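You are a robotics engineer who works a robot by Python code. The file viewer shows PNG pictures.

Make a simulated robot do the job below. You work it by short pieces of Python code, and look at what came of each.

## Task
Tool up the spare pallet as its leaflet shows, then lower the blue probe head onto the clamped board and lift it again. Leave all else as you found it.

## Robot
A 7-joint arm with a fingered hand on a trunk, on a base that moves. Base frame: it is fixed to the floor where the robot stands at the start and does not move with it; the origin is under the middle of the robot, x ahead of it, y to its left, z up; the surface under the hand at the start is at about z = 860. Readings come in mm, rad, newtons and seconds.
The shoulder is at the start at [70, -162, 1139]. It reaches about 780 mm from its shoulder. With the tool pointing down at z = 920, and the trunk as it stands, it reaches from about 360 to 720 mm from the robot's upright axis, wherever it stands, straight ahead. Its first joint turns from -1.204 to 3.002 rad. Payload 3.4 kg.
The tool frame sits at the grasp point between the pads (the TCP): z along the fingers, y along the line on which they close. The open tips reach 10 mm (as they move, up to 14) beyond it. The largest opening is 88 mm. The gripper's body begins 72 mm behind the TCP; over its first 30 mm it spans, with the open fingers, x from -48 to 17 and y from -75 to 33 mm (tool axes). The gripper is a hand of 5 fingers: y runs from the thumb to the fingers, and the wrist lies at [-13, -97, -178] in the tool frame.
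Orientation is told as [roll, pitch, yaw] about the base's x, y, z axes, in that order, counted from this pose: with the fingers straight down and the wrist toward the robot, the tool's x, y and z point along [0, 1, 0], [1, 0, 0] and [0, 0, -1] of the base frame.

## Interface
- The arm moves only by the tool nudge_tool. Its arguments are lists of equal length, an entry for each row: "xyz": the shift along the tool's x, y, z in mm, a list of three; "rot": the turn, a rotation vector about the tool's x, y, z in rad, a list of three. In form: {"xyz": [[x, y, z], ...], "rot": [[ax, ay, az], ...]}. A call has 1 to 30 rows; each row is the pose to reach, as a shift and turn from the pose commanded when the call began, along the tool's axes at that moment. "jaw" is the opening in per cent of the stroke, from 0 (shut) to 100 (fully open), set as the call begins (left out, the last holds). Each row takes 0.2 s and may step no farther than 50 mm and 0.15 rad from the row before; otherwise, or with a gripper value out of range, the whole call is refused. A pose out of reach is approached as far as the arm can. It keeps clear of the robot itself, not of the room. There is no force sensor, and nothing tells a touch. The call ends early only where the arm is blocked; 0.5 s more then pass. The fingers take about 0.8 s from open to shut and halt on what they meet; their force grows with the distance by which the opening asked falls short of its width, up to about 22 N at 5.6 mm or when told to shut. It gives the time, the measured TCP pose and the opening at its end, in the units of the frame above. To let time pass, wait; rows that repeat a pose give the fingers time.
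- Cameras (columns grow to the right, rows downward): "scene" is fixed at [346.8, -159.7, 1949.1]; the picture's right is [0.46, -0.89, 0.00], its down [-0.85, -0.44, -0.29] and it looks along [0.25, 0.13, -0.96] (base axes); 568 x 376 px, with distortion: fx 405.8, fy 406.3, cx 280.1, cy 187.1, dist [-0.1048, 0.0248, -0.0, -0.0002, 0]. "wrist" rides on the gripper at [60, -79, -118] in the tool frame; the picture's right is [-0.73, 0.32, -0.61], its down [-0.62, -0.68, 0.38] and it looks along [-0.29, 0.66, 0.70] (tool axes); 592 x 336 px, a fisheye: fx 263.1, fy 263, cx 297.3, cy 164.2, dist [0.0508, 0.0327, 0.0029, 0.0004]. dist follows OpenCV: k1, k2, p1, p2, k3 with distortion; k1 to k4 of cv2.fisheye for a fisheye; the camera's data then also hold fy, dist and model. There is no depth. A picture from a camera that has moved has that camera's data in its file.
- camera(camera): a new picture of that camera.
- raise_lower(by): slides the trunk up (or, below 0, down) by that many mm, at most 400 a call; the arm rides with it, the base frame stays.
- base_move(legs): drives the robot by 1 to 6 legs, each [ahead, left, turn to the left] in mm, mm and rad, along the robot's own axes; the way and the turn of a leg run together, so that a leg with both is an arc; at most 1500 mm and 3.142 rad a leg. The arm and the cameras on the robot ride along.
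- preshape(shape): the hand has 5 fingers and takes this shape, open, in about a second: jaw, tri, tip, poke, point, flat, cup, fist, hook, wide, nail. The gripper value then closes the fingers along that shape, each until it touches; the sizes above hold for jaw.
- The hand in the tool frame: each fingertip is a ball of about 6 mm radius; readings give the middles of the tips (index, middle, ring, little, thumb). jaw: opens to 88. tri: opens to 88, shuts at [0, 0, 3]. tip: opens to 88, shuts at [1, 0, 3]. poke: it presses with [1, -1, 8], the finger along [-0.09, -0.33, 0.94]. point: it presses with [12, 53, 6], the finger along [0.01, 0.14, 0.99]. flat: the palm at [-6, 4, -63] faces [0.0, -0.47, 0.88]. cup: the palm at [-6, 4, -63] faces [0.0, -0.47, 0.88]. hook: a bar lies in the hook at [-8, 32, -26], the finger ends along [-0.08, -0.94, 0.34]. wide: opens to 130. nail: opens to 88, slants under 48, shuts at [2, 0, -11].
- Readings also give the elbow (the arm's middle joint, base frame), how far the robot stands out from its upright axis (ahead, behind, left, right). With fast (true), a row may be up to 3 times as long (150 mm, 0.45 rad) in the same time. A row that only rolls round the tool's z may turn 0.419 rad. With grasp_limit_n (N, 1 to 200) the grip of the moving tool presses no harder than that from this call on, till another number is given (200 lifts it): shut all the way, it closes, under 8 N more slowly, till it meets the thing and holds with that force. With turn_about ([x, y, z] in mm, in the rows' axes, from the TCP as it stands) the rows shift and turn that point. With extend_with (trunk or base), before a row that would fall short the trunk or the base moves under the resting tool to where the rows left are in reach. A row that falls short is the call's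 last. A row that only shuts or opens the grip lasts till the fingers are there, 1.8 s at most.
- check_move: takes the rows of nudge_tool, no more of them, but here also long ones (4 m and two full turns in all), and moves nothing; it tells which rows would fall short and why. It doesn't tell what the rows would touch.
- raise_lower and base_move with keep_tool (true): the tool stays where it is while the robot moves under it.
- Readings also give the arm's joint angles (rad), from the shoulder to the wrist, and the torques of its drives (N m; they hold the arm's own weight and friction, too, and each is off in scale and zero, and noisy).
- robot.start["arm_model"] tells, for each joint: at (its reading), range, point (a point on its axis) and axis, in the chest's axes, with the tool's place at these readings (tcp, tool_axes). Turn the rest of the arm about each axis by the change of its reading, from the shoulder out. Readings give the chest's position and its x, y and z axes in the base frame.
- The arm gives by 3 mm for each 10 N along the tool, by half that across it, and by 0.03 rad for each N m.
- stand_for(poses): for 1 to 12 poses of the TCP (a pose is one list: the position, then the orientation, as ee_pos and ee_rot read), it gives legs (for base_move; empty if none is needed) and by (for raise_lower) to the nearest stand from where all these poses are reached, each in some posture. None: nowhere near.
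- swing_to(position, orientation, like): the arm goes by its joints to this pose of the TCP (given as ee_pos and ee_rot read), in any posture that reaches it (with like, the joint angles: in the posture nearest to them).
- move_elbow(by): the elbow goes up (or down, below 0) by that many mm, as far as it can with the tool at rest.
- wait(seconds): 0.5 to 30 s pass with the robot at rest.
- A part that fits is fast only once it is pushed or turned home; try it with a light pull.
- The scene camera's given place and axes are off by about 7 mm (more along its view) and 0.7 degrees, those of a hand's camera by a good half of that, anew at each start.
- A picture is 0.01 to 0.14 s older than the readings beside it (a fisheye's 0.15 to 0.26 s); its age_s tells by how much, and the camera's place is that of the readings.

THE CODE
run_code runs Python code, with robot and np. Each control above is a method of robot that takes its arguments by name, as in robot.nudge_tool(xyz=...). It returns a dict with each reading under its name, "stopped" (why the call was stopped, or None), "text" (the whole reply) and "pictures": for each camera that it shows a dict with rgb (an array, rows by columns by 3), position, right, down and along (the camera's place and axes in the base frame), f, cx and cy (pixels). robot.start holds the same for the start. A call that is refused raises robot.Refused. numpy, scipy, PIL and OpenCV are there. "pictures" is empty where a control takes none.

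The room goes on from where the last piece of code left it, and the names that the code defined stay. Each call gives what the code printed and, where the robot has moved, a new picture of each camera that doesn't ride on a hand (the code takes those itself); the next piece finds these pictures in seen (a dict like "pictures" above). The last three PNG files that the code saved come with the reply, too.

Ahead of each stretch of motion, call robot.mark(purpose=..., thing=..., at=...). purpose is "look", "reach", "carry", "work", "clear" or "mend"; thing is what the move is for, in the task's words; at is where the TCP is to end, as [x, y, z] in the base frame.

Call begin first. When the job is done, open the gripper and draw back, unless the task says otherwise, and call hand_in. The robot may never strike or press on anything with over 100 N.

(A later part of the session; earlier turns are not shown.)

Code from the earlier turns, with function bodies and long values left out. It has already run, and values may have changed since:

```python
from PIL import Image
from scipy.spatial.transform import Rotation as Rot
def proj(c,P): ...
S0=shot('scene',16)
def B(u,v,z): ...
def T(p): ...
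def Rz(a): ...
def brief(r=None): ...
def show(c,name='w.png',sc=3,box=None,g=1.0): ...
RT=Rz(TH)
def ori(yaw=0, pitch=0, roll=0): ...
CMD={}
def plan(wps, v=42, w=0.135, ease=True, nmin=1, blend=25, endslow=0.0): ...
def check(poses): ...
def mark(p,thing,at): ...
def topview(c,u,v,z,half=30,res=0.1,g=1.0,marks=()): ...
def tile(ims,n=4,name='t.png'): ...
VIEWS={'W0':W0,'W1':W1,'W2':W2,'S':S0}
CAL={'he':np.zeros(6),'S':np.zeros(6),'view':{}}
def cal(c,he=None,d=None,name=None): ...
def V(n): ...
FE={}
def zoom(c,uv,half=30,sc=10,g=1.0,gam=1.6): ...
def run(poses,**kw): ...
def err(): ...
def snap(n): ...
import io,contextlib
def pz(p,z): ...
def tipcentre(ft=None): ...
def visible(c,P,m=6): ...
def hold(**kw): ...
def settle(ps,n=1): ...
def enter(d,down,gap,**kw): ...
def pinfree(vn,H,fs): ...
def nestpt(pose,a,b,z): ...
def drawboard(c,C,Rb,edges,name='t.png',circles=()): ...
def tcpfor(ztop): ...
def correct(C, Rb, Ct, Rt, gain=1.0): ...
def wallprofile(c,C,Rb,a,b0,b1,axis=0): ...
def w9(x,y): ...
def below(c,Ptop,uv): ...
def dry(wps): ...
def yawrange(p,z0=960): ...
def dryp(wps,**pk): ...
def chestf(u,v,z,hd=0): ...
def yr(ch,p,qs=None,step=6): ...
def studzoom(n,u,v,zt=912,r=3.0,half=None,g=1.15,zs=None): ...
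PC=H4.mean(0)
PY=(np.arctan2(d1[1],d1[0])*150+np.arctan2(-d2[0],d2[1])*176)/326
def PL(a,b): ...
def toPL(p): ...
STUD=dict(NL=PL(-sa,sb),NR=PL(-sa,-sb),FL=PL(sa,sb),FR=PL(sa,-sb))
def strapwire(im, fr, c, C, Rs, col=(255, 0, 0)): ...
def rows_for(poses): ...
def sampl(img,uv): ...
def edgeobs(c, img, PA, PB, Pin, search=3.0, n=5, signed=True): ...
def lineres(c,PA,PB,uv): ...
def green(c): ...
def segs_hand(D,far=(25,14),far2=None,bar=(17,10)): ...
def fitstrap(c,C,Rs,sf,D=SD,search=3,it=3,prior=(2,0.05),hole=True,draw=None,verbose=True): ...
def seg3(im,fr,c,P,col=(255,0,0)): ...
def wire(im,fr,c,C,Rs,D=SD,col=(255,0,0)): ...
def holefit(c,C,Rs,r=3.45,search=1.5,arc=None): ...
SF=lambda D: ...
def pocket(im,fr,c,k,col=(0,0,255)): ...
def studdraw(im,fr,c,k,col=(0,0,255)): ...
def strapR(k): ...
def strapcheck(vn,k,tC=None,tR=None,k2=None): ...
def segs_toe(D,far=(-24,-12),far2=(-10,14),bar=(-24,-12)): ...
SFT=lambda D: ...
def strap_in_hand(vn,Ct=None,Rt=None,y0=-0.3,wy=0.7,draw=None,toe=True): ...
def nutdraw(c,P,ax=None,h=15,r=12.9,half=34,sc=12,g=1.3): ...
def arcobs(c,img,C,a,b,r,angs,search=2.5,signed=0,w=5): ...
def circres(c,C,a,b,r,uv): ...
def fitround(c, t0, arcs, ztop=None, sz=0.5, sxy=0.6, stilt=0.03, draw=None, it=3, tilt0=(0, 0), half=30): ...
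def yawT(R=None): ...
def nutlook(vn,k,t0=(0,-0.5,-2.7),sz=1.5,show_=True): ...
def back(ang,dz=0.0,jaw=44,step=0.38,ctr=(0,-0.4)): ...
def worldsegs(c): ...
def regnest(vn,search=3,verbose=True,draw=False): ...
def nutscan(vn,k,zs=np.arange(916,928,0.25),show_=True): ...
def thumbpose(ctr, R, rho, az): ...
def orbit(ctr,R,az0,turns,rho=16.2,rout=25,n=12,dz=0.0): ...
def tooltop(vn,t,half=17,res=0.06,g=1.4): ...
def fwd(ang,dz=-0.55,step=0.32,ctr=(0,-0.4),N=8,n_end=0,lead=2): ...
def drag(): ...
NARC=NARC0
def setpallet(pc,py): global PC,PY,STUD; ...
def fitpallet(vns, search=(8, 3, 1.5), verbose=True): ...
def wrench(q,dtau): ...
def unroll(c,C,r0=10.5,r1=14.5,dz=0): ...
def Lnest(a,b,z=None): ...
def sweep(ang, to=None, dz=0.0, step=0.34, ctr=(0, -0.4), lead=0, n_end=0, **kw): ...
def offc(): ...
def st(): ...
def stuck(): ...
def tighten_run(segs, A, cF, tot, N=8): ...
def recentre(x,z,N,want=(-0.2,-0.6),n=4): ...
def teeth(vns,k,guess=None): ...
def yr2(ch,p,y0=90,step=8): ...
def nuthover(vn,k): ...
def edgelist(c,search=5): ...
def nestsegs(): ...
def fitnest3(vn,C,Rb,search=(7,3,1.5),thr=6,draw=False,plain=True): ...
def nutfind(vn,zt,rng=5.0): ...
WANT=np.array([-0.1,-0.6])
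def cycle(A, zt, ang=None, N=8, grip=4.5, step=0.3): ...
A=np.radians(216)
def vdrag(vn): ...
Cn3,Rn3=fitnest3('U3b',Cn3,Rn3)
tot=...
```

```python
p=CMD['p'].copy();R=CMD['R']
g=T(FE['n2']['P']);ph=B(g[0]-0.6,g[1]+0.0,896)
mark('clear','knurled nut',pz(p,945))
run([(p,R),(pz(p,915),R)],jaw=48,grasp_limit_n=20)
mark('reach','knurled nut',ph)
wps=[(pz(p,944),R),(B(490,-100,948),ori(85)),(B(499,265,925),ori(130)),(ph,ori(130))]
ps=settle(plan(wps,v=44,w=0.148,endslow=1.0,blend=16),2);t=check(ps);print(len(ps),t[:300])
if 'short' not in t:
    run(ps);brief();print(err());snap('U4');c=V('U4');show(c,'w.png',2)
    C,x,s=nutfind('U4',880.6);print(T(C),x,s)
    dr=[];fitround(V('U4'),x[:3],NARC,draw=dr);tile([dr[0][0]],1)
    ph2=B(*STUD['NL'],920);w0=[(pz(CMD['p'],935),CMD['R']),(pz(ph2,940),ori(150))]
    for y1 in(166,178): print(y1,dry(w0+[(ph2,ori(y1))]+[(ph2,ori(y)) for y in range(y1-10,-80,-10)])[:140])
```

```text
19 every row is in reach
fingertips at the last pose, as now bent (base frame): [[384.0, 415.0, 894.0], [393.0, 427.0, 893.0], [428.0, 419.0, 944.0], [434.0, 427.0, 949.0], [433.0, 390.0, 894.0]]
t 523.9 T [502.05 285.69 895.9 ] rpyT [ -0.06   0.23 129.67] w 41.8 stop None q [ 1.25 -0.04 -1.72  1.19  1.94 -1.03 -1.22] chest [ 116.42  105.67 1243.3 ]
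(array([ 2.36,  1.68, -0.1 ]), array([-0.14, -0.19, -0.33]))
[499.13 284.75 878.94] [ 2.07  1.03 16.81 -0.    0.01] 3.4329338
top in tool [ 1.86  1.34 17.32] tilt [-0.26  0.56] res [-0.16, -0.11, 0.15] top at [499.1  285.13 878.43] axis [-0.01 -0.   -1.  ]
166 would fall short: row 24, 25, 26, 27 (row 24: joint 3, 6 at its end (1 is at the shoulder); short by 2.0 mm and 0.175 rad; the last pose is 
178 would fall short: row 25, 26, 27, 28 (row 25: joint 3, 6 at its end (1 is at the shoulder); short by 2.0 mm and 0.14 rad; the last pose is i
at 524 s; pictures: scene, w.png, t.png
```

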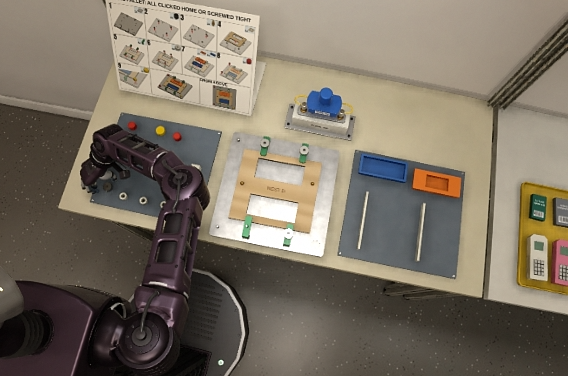

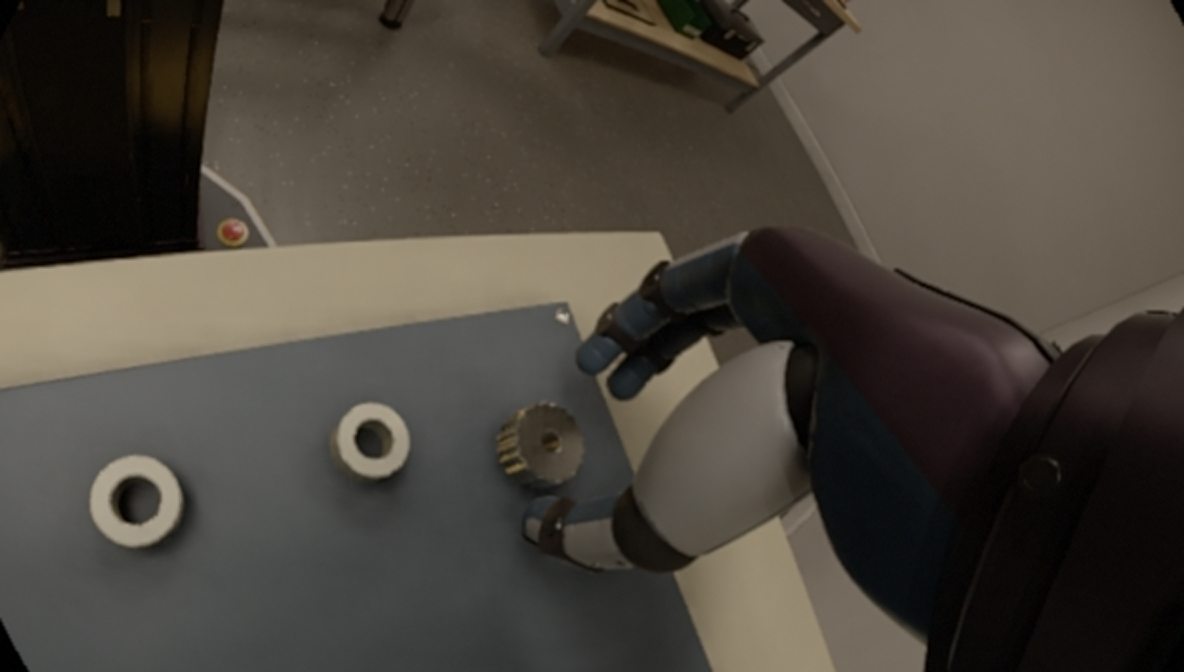

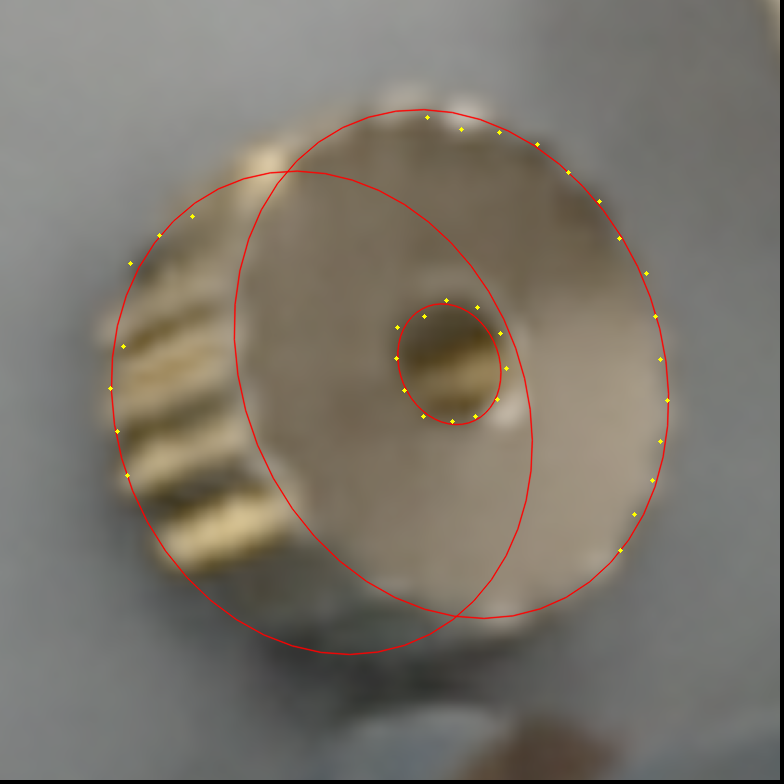

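```python
setpallet((593.3,-178.6),np.radians(1.78));print(STUD)
R=CMD['R'];pg=pz(CMD['p']+R@np.array([3.1,0.9,0]),878.0)
mark('reach','knurled nut',pg)
run(plan([(pg,R)],v=9),jaw=44)
hold(jaw=0,grasp_limit_n=7);brief();print(tipcentre(),err())
su,sv=STUD['NL'];ph=B(su+0.3,sv-1.0,929)
for y1 in(178,172,166):
    Rh_=ori(y1)
    wps=[(pz(pg,905),R),(B(497,230,925),R),(B(484,0,940),ori(152)),(B(su+1,sv+8,941),ori(y1-5)),(ph,Rh_)]
    ps=settle(plan(wps,v=44,w=0.148,endslow=1.2,blend=14),3);t=check(ps);print(y1,len(ps),t[:120])
    if 'short' not in t: break
if 'short' not in t:
    mark('carry','knurled nut',ph)
    run(ps);brief();print(err(),tipcentre());snap('U4h');c=V('U4h');show(c,'w.png',2)
    C,dn,x=nuthover('U4h','NL');edgelist(c)
```

```text
{'NL': array([ 475.15, -127.25]), 'NR': array([ 478.56, -237.19]), 'FL': array([ 708.04, -120.01]), 'FR': array([ 711.45, -229.95])}
t 526.3 T [498.69 284.73 878.9 ] rpyT [ -0.06   0.23 129.67] w 20.3 stop None q [ 1.18 -0.04 -1.66  1.17  1.84 -1.06 -1.22] chest [ 115.47  105.61 1242.6 ]
(array([-1.98,  0.84]), np.float64(17.169807674673145)) (array([1.95, 2.02, 0.9 ]), array([-0.14, -0.19, -0.33]))
178 16 every row is in reach
fingertips at the last pose, as now bent (base frame): [[480.0, -9.0, 926.0], [474.0, 4.0, 927.0],
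t 529.6 T [ 475.88 -125.34  929.7 ] rpyT [  0.17  -0.17 177.81] w 20.3 stop None q [ 1.74  0.79 -2.3   1.74  2.1  -1.41 -2.42] chest [ 115.3   104.21 1240.  ]
(array([0.43, 2.91, 0.7 ]), array([-0.17,  0.18, -0.19])) (array([ 0.46, -0.35]), np.float64(17.15926483201424))
top in tool [-1.84  0.79 -2.71] tilt [0.96 2.94] res [-0.09, -0.01, 0.02] top at [ 475.44 -123.66  933.2 ] axis [ 0.01 -0.05 -1.  ]
top off [0.29 3.59] bottom [0.48 2.82] 919.2249712673538
near [-0.6 -0.6 -0.6 -0.6 -0.6 -0.6]
nearM [-0.4 -0.5 -0.6 -0.5 -0.7 -0.7]
right [0.5]
left [0.6 0.8]
wnear [-1.  -0.9 -1.  -1.  -1.  -1.1]
wright [0.4 0.4 0.3 0.3 0.3]
wleft [0.8 0.9 0.9 0.8]
wmid [-0.1 -0.2 -0.2]
at 530 s; pictures: scene, w.png, t.png
```

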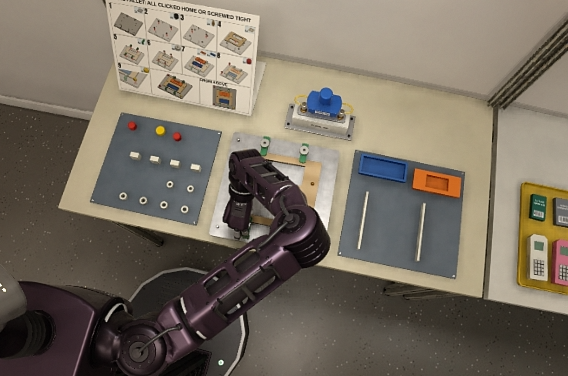

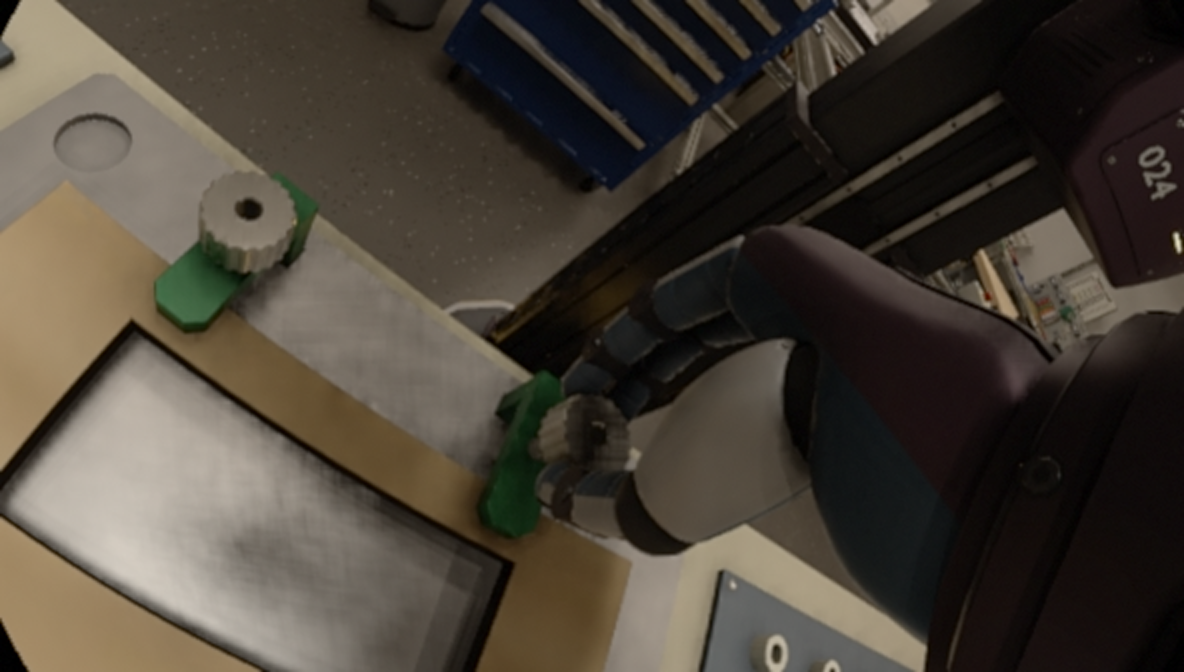

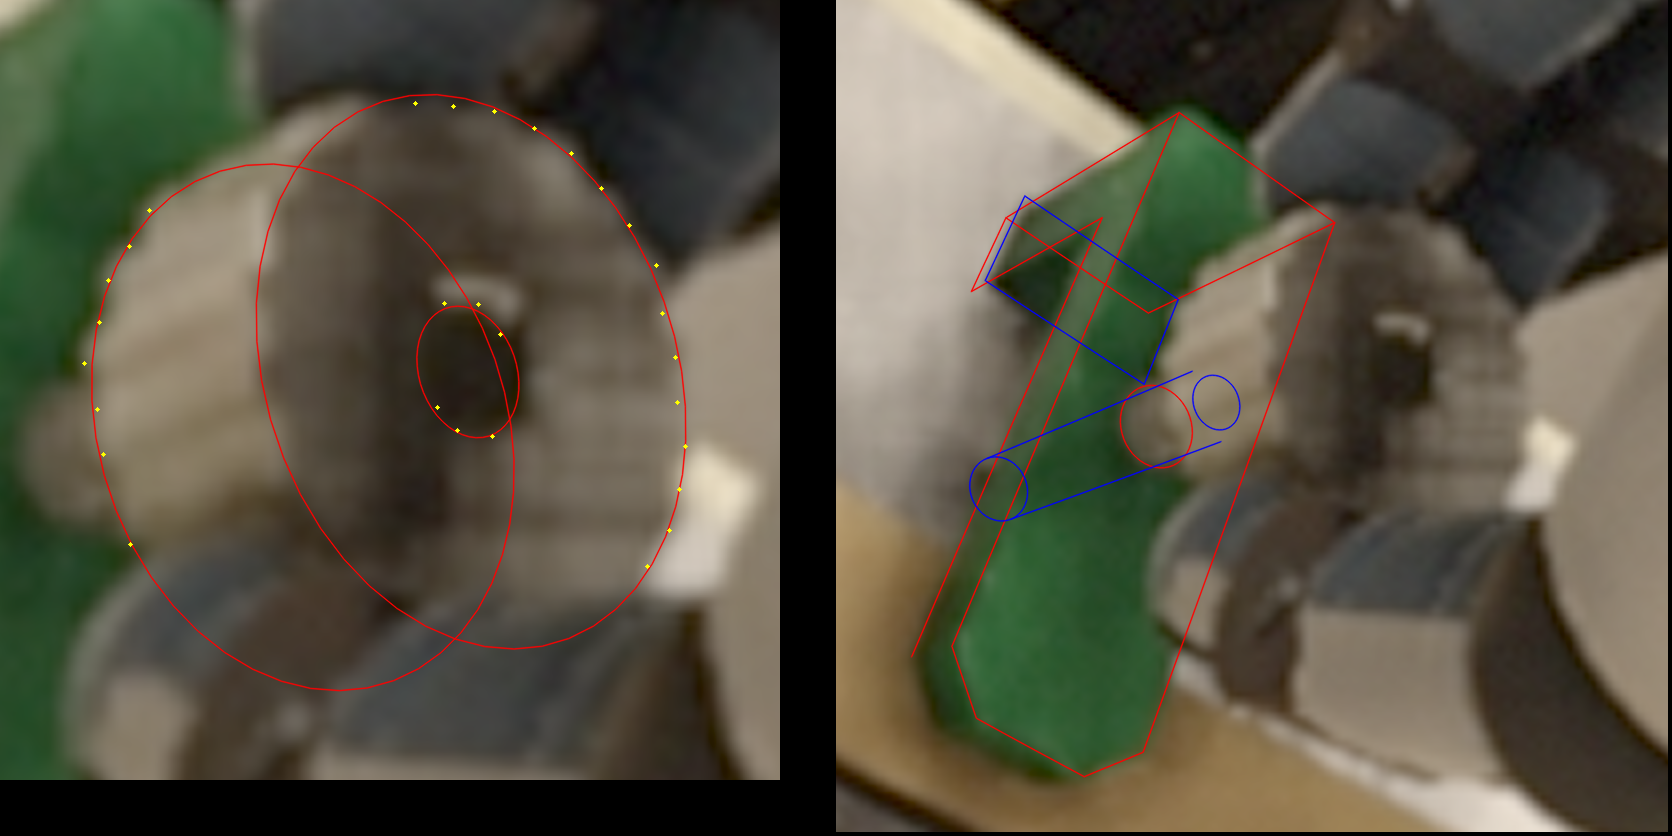

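```python
mark('carry','knurled nut',CMD['p']+B(-1,-3.2,-9))
enter(B(-1.0,-3.2,0),9.3,2.2);hold();brief();print(err(),tipcentre());snap('U4i');c=V('U4i')
dr=[];C,dn,x=fitround(c,[-1.5,0.5,-3.6],NARC,draw=dr,sxy=1.0,sz=1.0);print('top off',T(C)[:2]-STUD['NL']);edgelist(c)
z,fr=zoom(c,proj(c,c['tp']-[0,0,14])[0],52,8,1.4,1.8);wire(z,fr,c,B(*STUD['NL'],904.5),strapR('NL'));studdraw(z,fr,c,'NL');tile([dr[0][0],z],2)
print(dry([(CMD['p'],ori(y)) for y in range(168,-50,-8)])[:160])
```

```text
t 531.4 T [ 474.94 -130.78  922.8 ] rpyT [  0.17  -0.17 177.81] w 20.4 stop None q [ 1.73  0.79 -2.33  1.73  2.1  -1.38 -2.44] chest [ 115.93  104.25 1238.  ]
(array([0.49, 0.67, 3.1 ]), array([-0.17,  0.18, -0.19])) (array([-1.5 , -0.49]), np.float64(16.56125813061915))
top in tool [-2.14  0.46 -3.72] tilt [3.16 3.87] res [-0.17, 0.15, -0.04] top at [ 474.44 -128.17  925.99] axis [ 0.05 -0.07 -1.  ]
top off [-0.71 -0.93]
near [-0.9 -0.9 -0.8 -0.9 -0.8 -0.8]
nearM [-0.8 -0.9 -0.8 -0.8 -0.8 -0.8]
right [-0.9]
left [-0.7 -0.5]
wnear [-1.2 -1.2 -1.2 -1.2 -1.1 -1.1]
wright [-1.  -1.  -1.1 -1.2 -1.2]
wleft [-0.3 -0.3 -0.3]
wmid [-0.2 -0.3 -0.4]
would fall short: row 27, 28 (row 27: joint 3, 6 at its end (1 is at the shoulder); short by 1.0 mm and 0.14 rad; the last pose is in reach with the trunk moved
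at 531 s; pictures: scene, t.png
```

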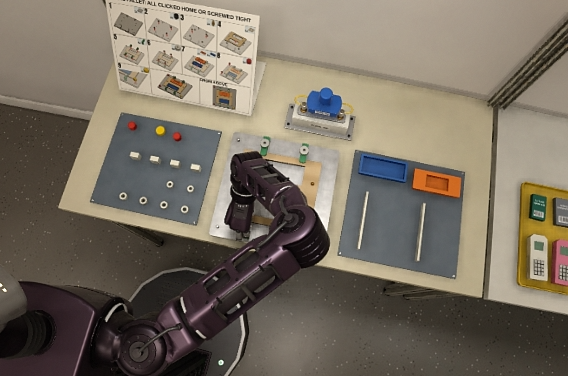

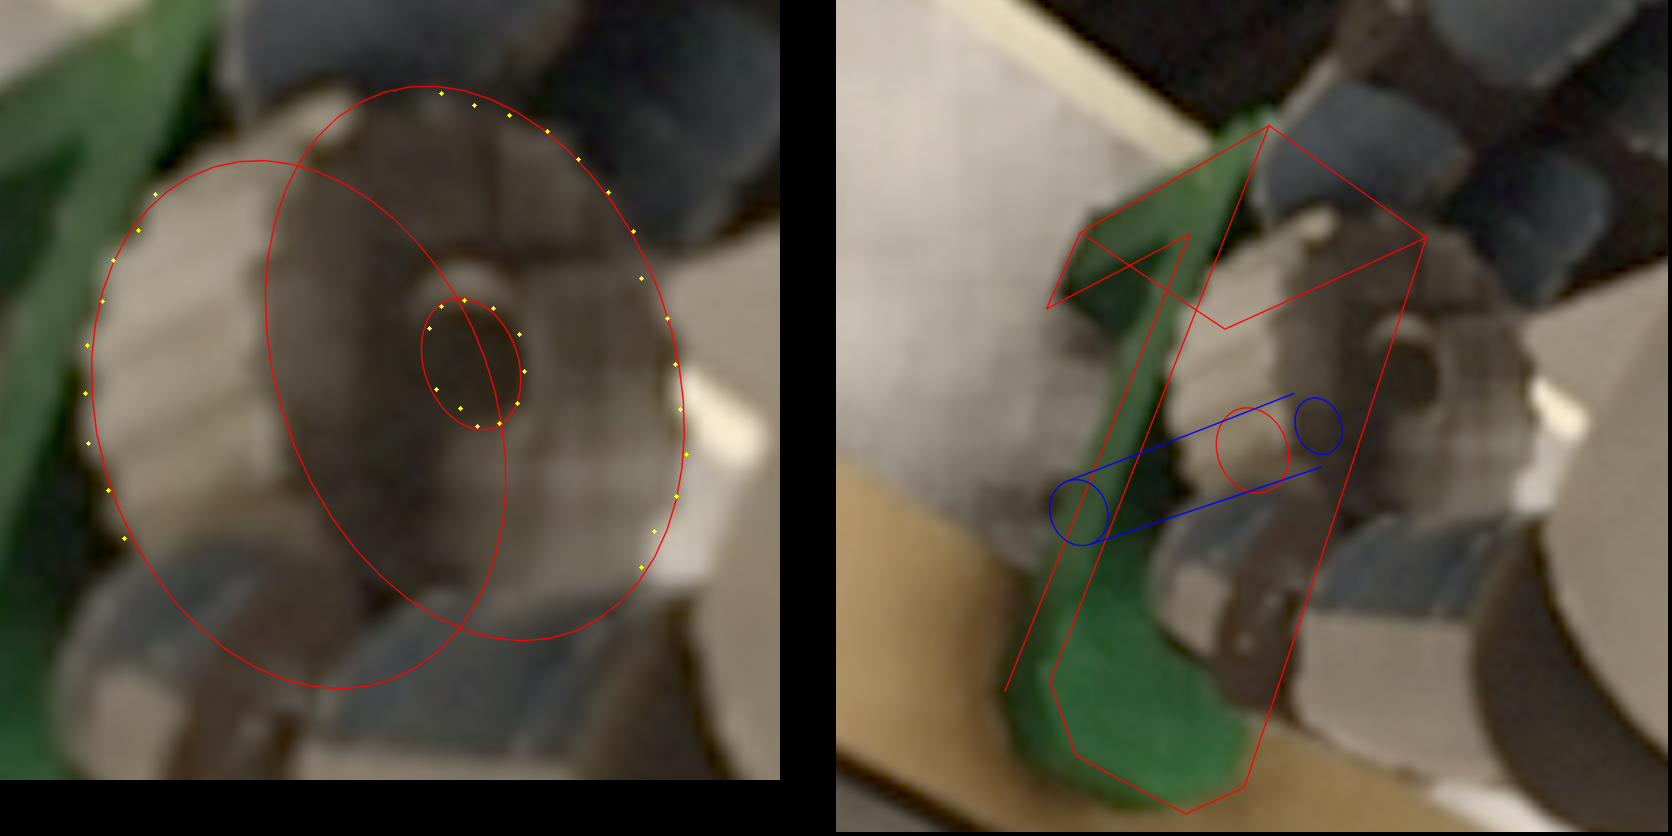

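```python
A=np.radians(208)
mark('work','knurled nut',CMD['p']-[0,0,4])
run([(CMD['p']-[0,0,0.8],CMD['R'])])
sweep(A,dz=-0.5,step=0.28,ctr=(-2.0,0.3));st();tot=208
p_c=CMD['p']+CMD['R']@np.array([-2.0,0.3,0])
sweep(-A,to=p_c,dz=1.0,step=0.36,lead=1,n_end=2,ctr=tuple(WANT),jaw=44,grasp_limit_n=20)
snap('D0');C,x,s=nutfind('D0',925.0);print(T(C),x,s);d=x[:2]-WANT
assert np.linalg.norm(d)<4 and s>3.5
p=CMD['p']+CMD['R']@np.array([d[0],d[1],0])*0.9+[0,0,np.clip(-x[2]-4.5,-2,2)]
run([(p,CMD['R'])]*2,jaw=0,grasp_limit_n=8);sweep(A,dz=-0.6,step=0.3,ctr=tuple(WANT));st();tot+=208
for i in range(4):
    C=cycle(A,925.6-tot/360);tot+=208
    if stuck(): break
print(tot)
```

```text
t 535.5 yaw -30.1 z 919.4 err [2.09 1.18 1.  ] w 20.5 drag -1.7 skew -2.4 tq [0.41, -0.52, -0.07]
[ 474.63 -127.63  924.86] [-0.34 -0.65 -4.49 -0.    0.07] 4.327402
t 545.5 yaw -30.1 z 920.3 err [-0.61  1.43  1.51] w 18.2 drag -0.5 skew -0.4 tq [-0.43, 0.54, 0.08]
C7 nut [ 473.74 -127.77  924.16] in tool [-0.25 -0.08 -4.06] s 4.2 | t 554.8 yaw -30.4 z 920.1 err [1.36 1.08 2.32] w 17.3 drag 0.2 skew -0.7 tq [-0.02, 0.42, -0.03]
C8 nut [ 475.27 -128.36  923.14] in tool [ 0.14 -1.03 -4.3 ] s 4.29 | t 563.9 yaw -30.0 z 918.2 err [-1.26  1.81  1.2 ] w 17.0 drag 1.6 skew 0.3 tq [-0.16, 0.73, -0.01]
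C9 nut [ 474.12 -128.39  923.47] in tool [ 0.98 -0.01 -5.02] s 4.28 | t 572.9 yaw -29.8 z 918.9 err [1.43 2.19 1.95] w 18.6 drag -2.2 skew 0.1 tq [-0.16, 0.55, 0.03]
C10 nut [ 474.18 -128.92  922.36] in tool [ 0.2  -1.26 -3.33] s 4.33 | t 581.1 yaw -30.1 z 915.7 err [0.86 2.17 0.5 ] w 19.6 drag -0.9 skew 0.0 tq [0.28, -0.01, -0.03]
1248
at 581 s; pictures: scene
```

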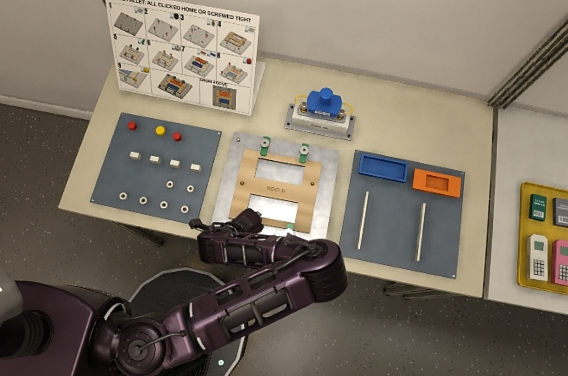

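```python
mark('work','knurled nut',CMD['p']-[0,0,1.5])
C=cycle(A,925.6-tot/360,ang=np.radians(150),N=11,grip=5.5);tot+=150
if not stuck(): sweep(np.radians(58),dz=-0.15,step=0.24,ctr=tuple(WANT));tot+=58;print(tot,end=' ');st()
C=cycle(np.radians(175),921.4,ang=np.radians(45),N=14,grip=6.0,step=0.2);tot+=45
for a in(36,30,27,27):
    if drag()>2.8 or abs(offc())>4: break
    sweep(np.radians(a),step=0.18,ctr=tuple(WANT),n_end=1);tot+=a;print(tot,end=' ');st()
snap('U4c');sweep(np.radians(9),step=0.14,ctr=tuple(WANT),n_end=3);st();snap('U4d');teeth(['U4c','U4d'],'NL')
```

```text
C11 nut [ 473.84 -128.26  921.77] in tool [-0.41 -1.01 -5.73] s 4.12 | t 589.6 yaw 28.7 z 915.8 err [0.26 1.71 0.8 ] w 15.7 drag 0.6 skew -1.2 tq [-0.02, 0.01, -0.02]
1456 t 591.8 yaw -29.6 z 916.4 err [1.27 0.97 1.55] w 16.4 drag 1.1 skew -0.4 tq [-0.1, 0.24, -0.02]
C12 nut [ 474.54 -126.61  921.34] in tool [-0.6   0.47 -4.92] s 5.43 | t 598.7 yaw 100.2 z 914.3 err [0.41 2.01 0.65] w 17.1 drag 1.2 skew -0.6 tq [0.23, -0.15, 0.04]
1537 t 600.1 yaw 64.2 z 914.4 err [0.33 2.34 0.75] w 15.9 drag 3.2 skew -1.6 tq [0.13, 0.23, 0.06]
t 601.4 yaw 55.8 z 915.6 err [0.47 2.83 1.95] w 16.6 drag 1.0 skew -1.9 tq [-0.1, 0.02, 0.03]
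U4c nut in tool [-1.14 -0.87 -6.02] at [ 475.06 -128.2   920.93]
U4d nut in tool [-1.2  -1.58 -7.29] at [ 474.36 -127.98  922.73]
at 601 s; pictures: scene, t.png
```

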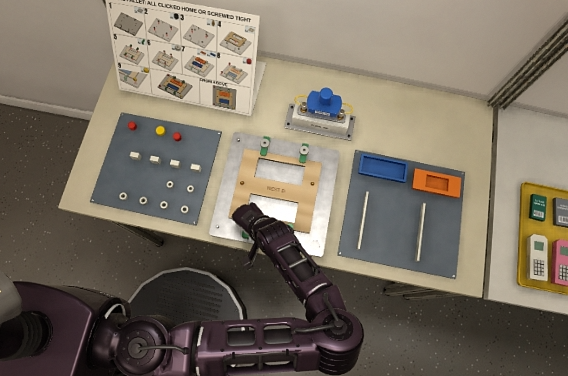

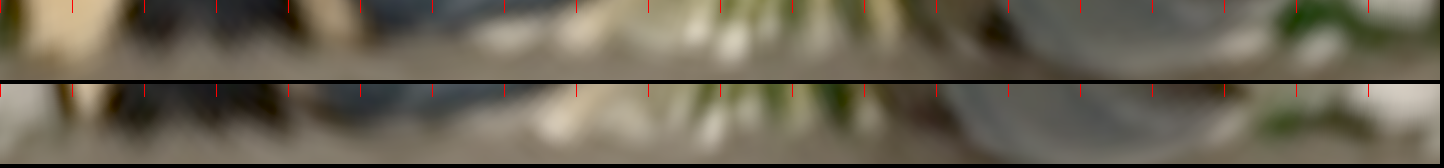

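```python
mark('work','knurled nut',CMD['p'])
sweep(np.radians(27),step=0.16,ctr=(-0.8,-0.9),n_end=2);st();snap('U4e')
if drag()<3.2: sweep(np.radians(18),step=0.16,ctr=(-0.8,-0.9),n_end=2);st();snap('U4e')
sweep(np.radians(9),step=0.14,ctr=(-0.8,-0.9),n_end=3);st();snap('U4f');teeth(['U4d','U4e','U4f'],'NL')
```

```text
t 602.7 yaw 29.0 z 916.1 err [-0.06  3.4   2.45] w 15.3 drag 2.9 skew -2.8 tq [-0.02, -0.34, 0.09]
t 604.0 yaw 10.7 z 914.6 err [-0.02  6.49  0.95] w 13.9 drag -12.1 skew -5.0 tq [-0.56, -2.15, -0.32]
t 605.3 yaw 1.6 z 915.6 err [1.35 5.7  1.95] w 12.9 drag -9.7 skew -6.4 tq [-0.38, -2.07, -0.3]
U4d nut in tool [-1.15 -1.62 -7.36] at [ 474.3  -127.99  922.8 ]
U4e nut in tool [-1.63 -1.21 -6.15] at [ 474.88 -124.31  921.43]
U4f nut in tool [-0.29 -2.14 -7.09] at [ 474.45 -124.66  922.75]
at 605 s; pictures: scene, t.png
```

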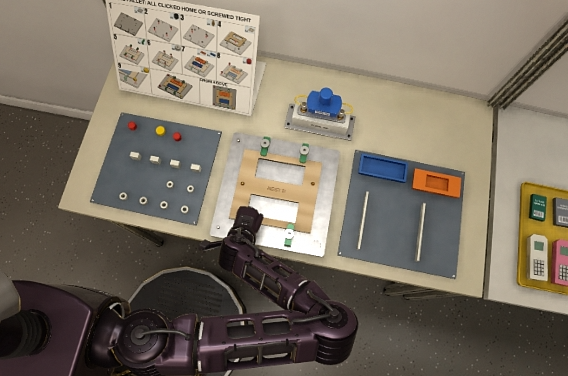

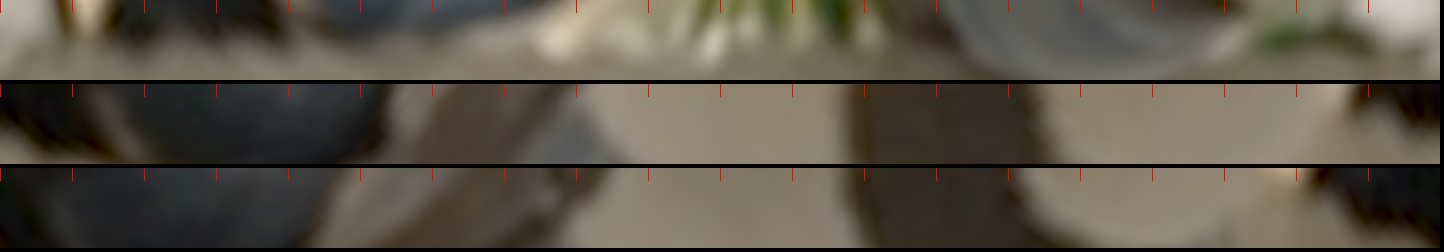

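```python
show(V('U4f'),'w.png',2);Cn3,Rn3=fitnest3('U4f',B(*PC,897.9),RT@Rz(PY))
pn=Cn3+Rn3@[-116.5,55.7,0]+B(0.8,0,0);print(T(pn))
mark('mend','knurled nut',pz(pn,915))
sweep(np.radians(yawT()-110),to=pn-B(0.4,1.8,0),dz=1.0,step=0.3,lead=2,n_end=2,ctr=tuple(WANT),jaw=52,grasp_limit_n=20);st()
snap('U4g');C,x,s=nutfind('U4g',921.3,rng=7);print(T(C),x,s);dr=[];fitround(V('U4g'),x[:3],NARC,draw=dr);tile([dr[0][0]],1)
```

```text
U4f nest [ 590.96 -181.09  898.49] rpy [0.17 0.13 2.19] n 24 med 0.06 z at straps {'NL': 898.9, 'NR': 898.5, 'FL': 898.4, 'FR': 898.1}
[ 473.22 -129.87  898.93]
t 608.6 yaw 110.4 z 916.1 err [-0.24  2.42  1.45] w 46.2 drag -1.2 skew 0.5 tq [0.29, 0.09, 0.04]
[ 473.63 -128.5   921.36] [-0.93  0.41 -4.78  0.07 -0.  ] 4.558438
top in tool [-0.92  0.42 -4.79] tilt [ 3.64 -0.42] res [-0.06, 0.05, 0.18] top at [ 473.62 -128.5   921.37] axis [ 0.03 -0.05 -1.  ]
at 609 s; pictures: scene, w.png, t.png
```

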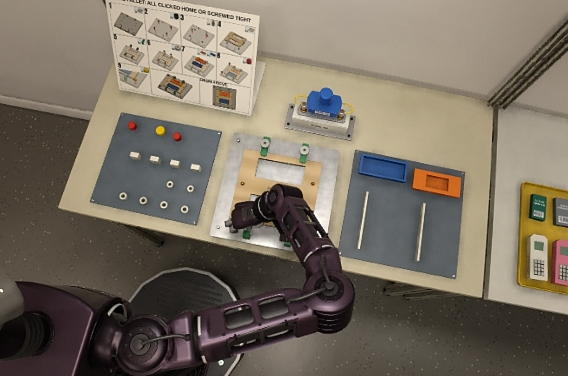

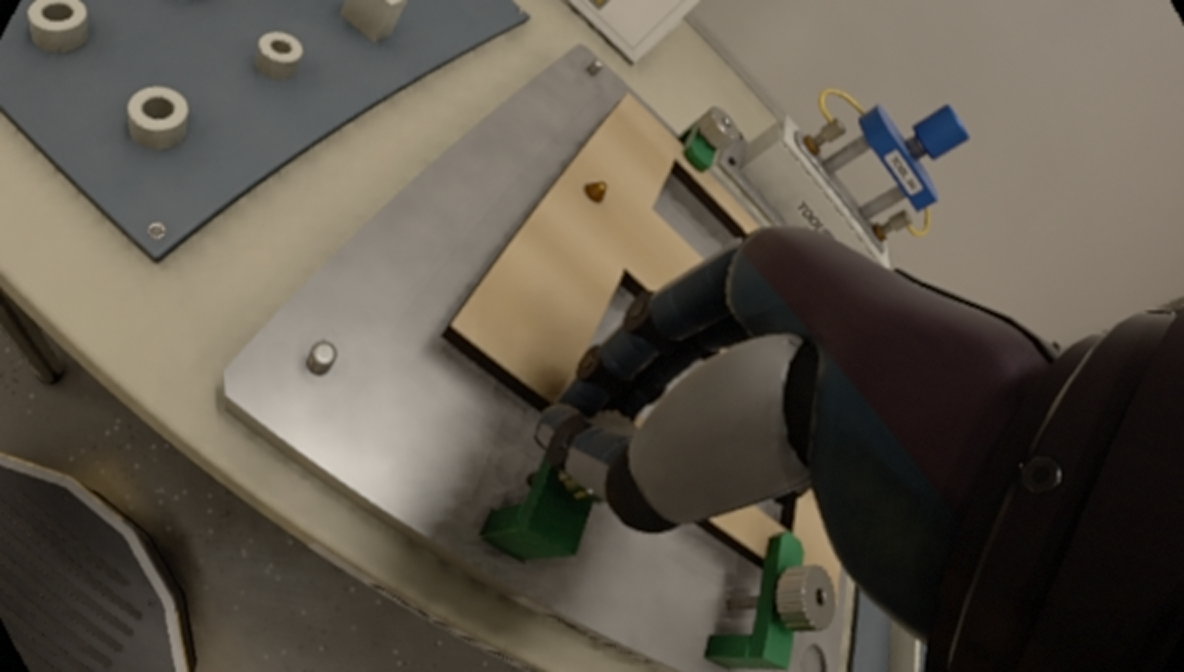

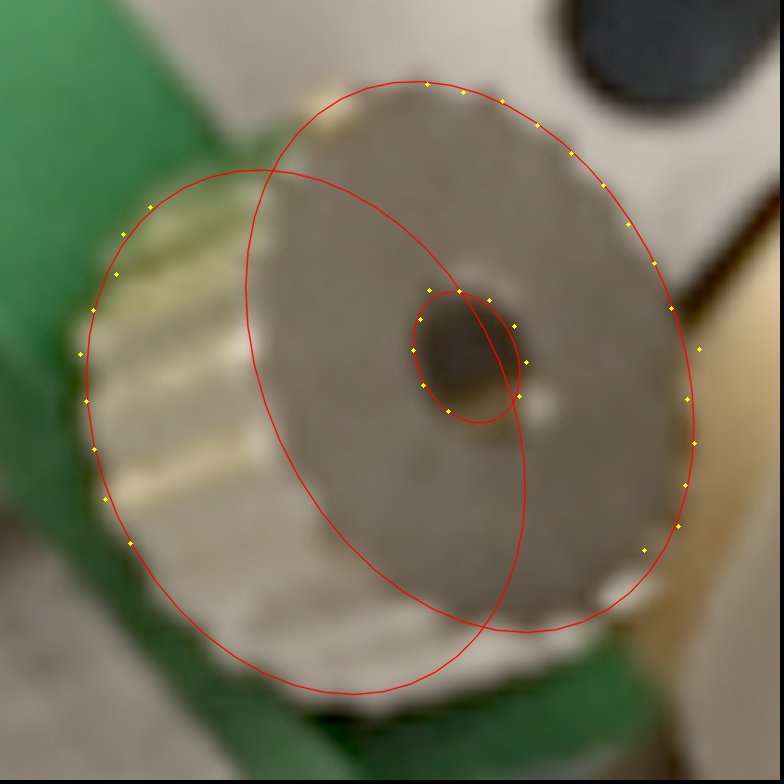

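```python
mark('work','knurled nut',CMD['p']-[0,0,1])
recentre(x,CMD['p'][2]-1.0,14,want=(0.4,-0.5),n=3);st();snap('U4j')
sweep(np.radians(18),step=0.14,ctr=(0,-0.5),n_end=3);st();snap('U4k')
sweep(np.radians(9),step=0.14,ctr=(0,-0.5),n_end=3);st();snap('U4l');teeth(['U4g','U4j','U4k','U4l'],'NL',guess=x[:3])
```

```text
t 609.7 yaw 110.5 z 914.2 err [-0.92  2.08  0.55] w 23.4 drag -0.1 skew -2.0 tq [0.54, -0.11, 0.01]
t 611.4 yaw 92.4 z 914.3 err [-1.46  2.56  0.65] w 14.5 drag 3.8 skew -2.0 tq [0.25, 0.28, 0.07]
t 613.1 yaw 83.7 z 914.2 err [-1.1   2.24  0.55] w 15.5 drag 2.0 skew -1.2 tq [0.71, 0.33, 0.21]
U4g nut in tool [-0.89  0.39 -4.85] at [ 473.59 -128.54  921.42]
U4j nut in tool [-0.76 -0.64 -5.17] at [ 473.92 -128.32  919.88]
U4k nut in tool [-1.44 -1.53 -5.65] at [ 474.12 -129.16  920.38]
U4l nut in tool [-1.61 -1.42 -5.92] at [ 474.56 -129.15  920.51]
at 613 s; pictures: scene, t.png
```

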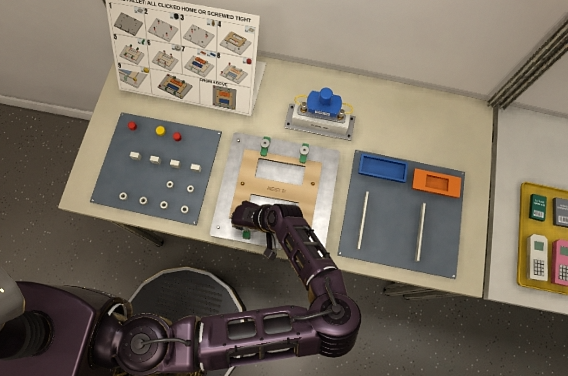

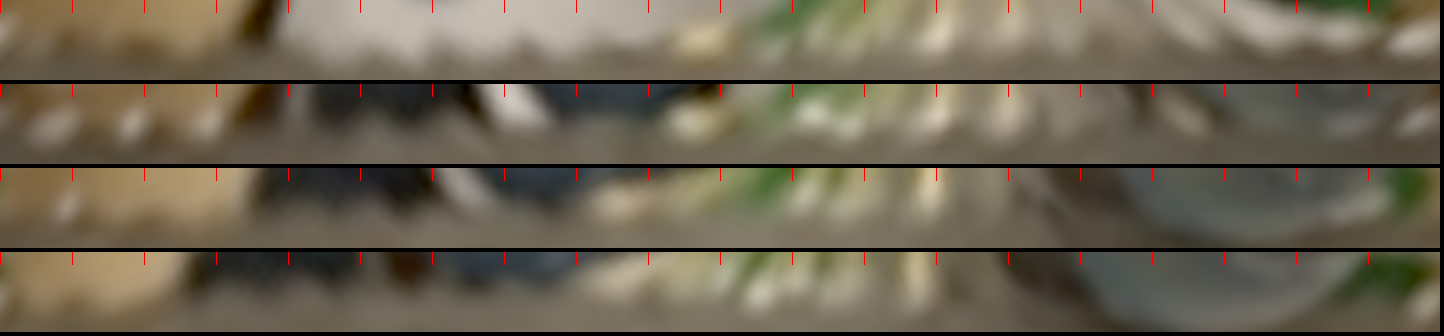

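```python
for nm,P in(('blue',B(721,-457,882)),('orange',B(712,-614,882))):
    o=[]
    for n in VIEWS:
        if n=='S': continue
        c=V(n)
        if visible(c,P,10):
            d=T(P-c['position']);o.append((int(np.linalg.norm(d)),n,int(np.degrees(np.arctan2(d[1],d[0]))),int(np.degrees(np.arcsin(-d[2]/np.linalg.norm(d))))))
    print(nm,sorted(o)[:14])
ims=[]
for vn in('U2a','U3a'):
    CAL['view'].pop(vn,None);c=V(vn);ims.append(zoom(c,proj(c,B(718,-500,882))[0],62,7,1.3,1.8)[0])
c=cal(S0);ims.append(topview(c,716,-535,888,160,0.37));tile(ims,2)
```

```text
blue [(291, 'B2', -2, 36), (293, 'B1', -2, 36), (326, 'U2a', -102, 27), (422, 'U3b', -53, 21), (423, 'U3a', -53, 21), (435, 'U1e', -99, 20), (435, 'U1f', -99, 20), (435, 'U1m', -99, 20), (435, 'U1n0', -99, 20), (436, 'U1c', -99, 20), (437, 'U1a', -99, 20), (515, 'H18', -67, 13), (517, 'H19', -67, 14), (733, 'W1', -70, 27)]
orange [(470, 'U2a', -99, 18), (546, 'U3a', -64, 16), (546, 'U3b', -64, 16), (584, 'U1f', -97, 15), (584, 'U1n0', -97, 15), (585, 'U1c', -97, 15), (586, 'U1a', -97, 15), (657, 'H18', -73, 10), (659, 'H19', -73, 11)]
at 613 s; pictures: t.png
```

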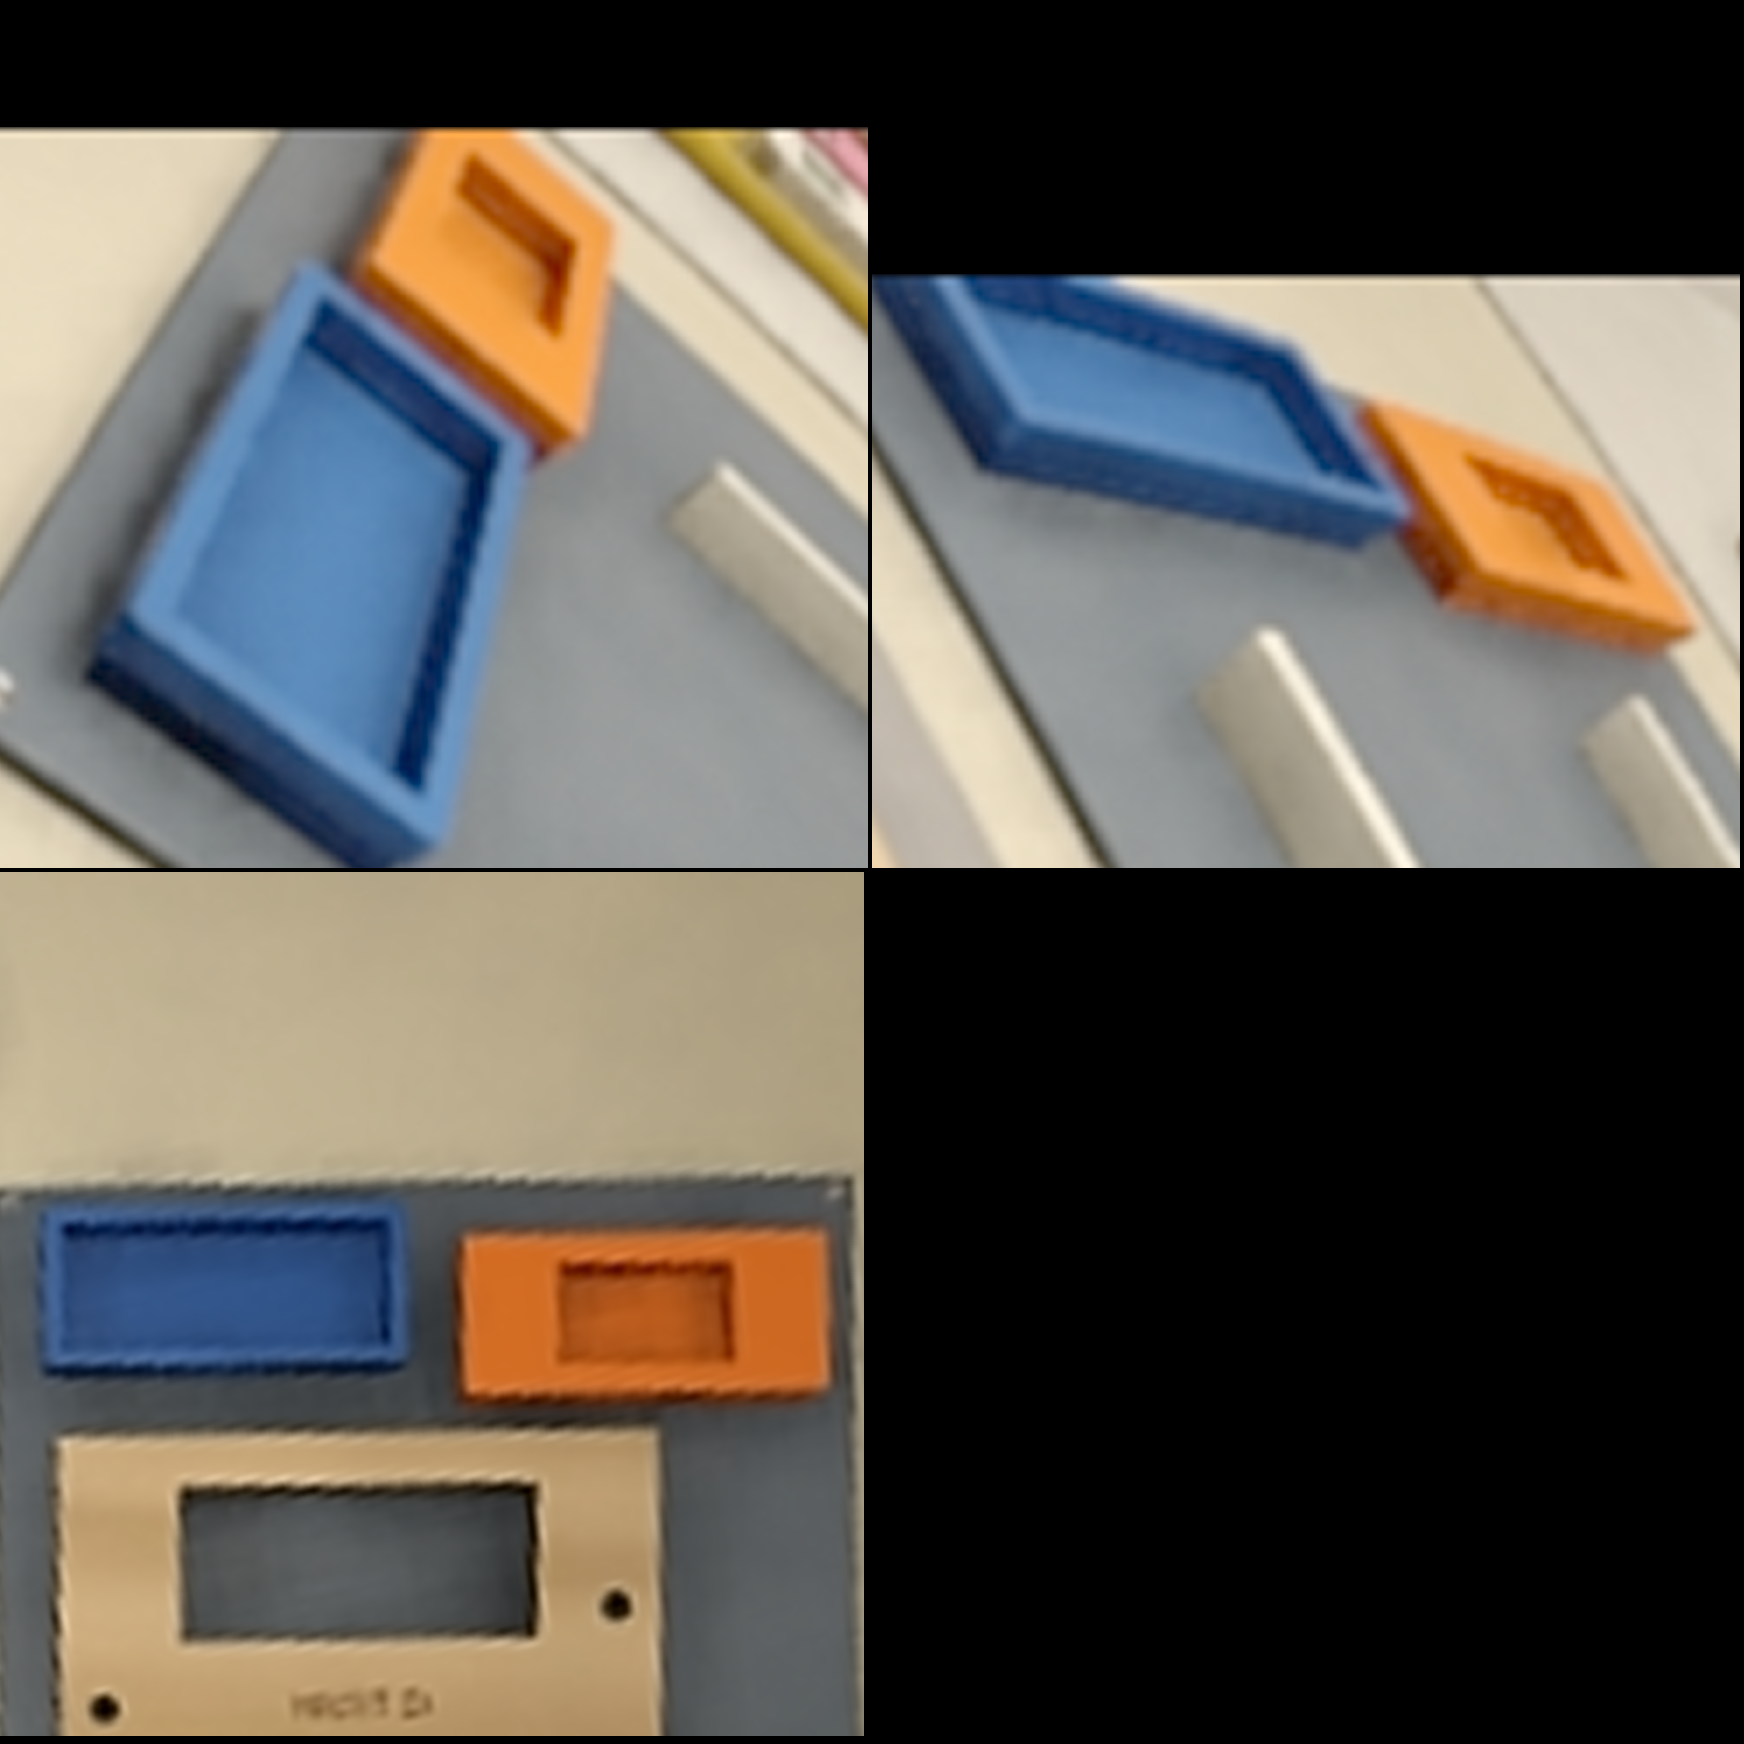

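```python
def cz(vn,P,half,sc,g=1.4):
    c=V(vn);z,fr=zoom(c,proj(c,P)[0],half,sc,g,1.9);return z,fr,c
Z={}
Z['B1']=cz('B1',B(721,-457,882),66,13);Z['U2a']=cz('U2a',B(700,-400,880),36,24);Z['U3a']=cz('U3a',B(690,-455,880),44,19)
Image.fromarray(Z['B1'][0]).save('a.png');Image.fromarray(Z['U2a'][0]).save('b.png');Image.fromarray(Z['U3a'][0]).save('c.png')
print({k:v[1] for k,v in Z.items()})
```

```text
{'B1': (210, 22, 13), 'U2a': (276, 60, 24), 'U3a': (274, -12, 19)}
at 613 s; pictures: a.png, b.png, c.png
```

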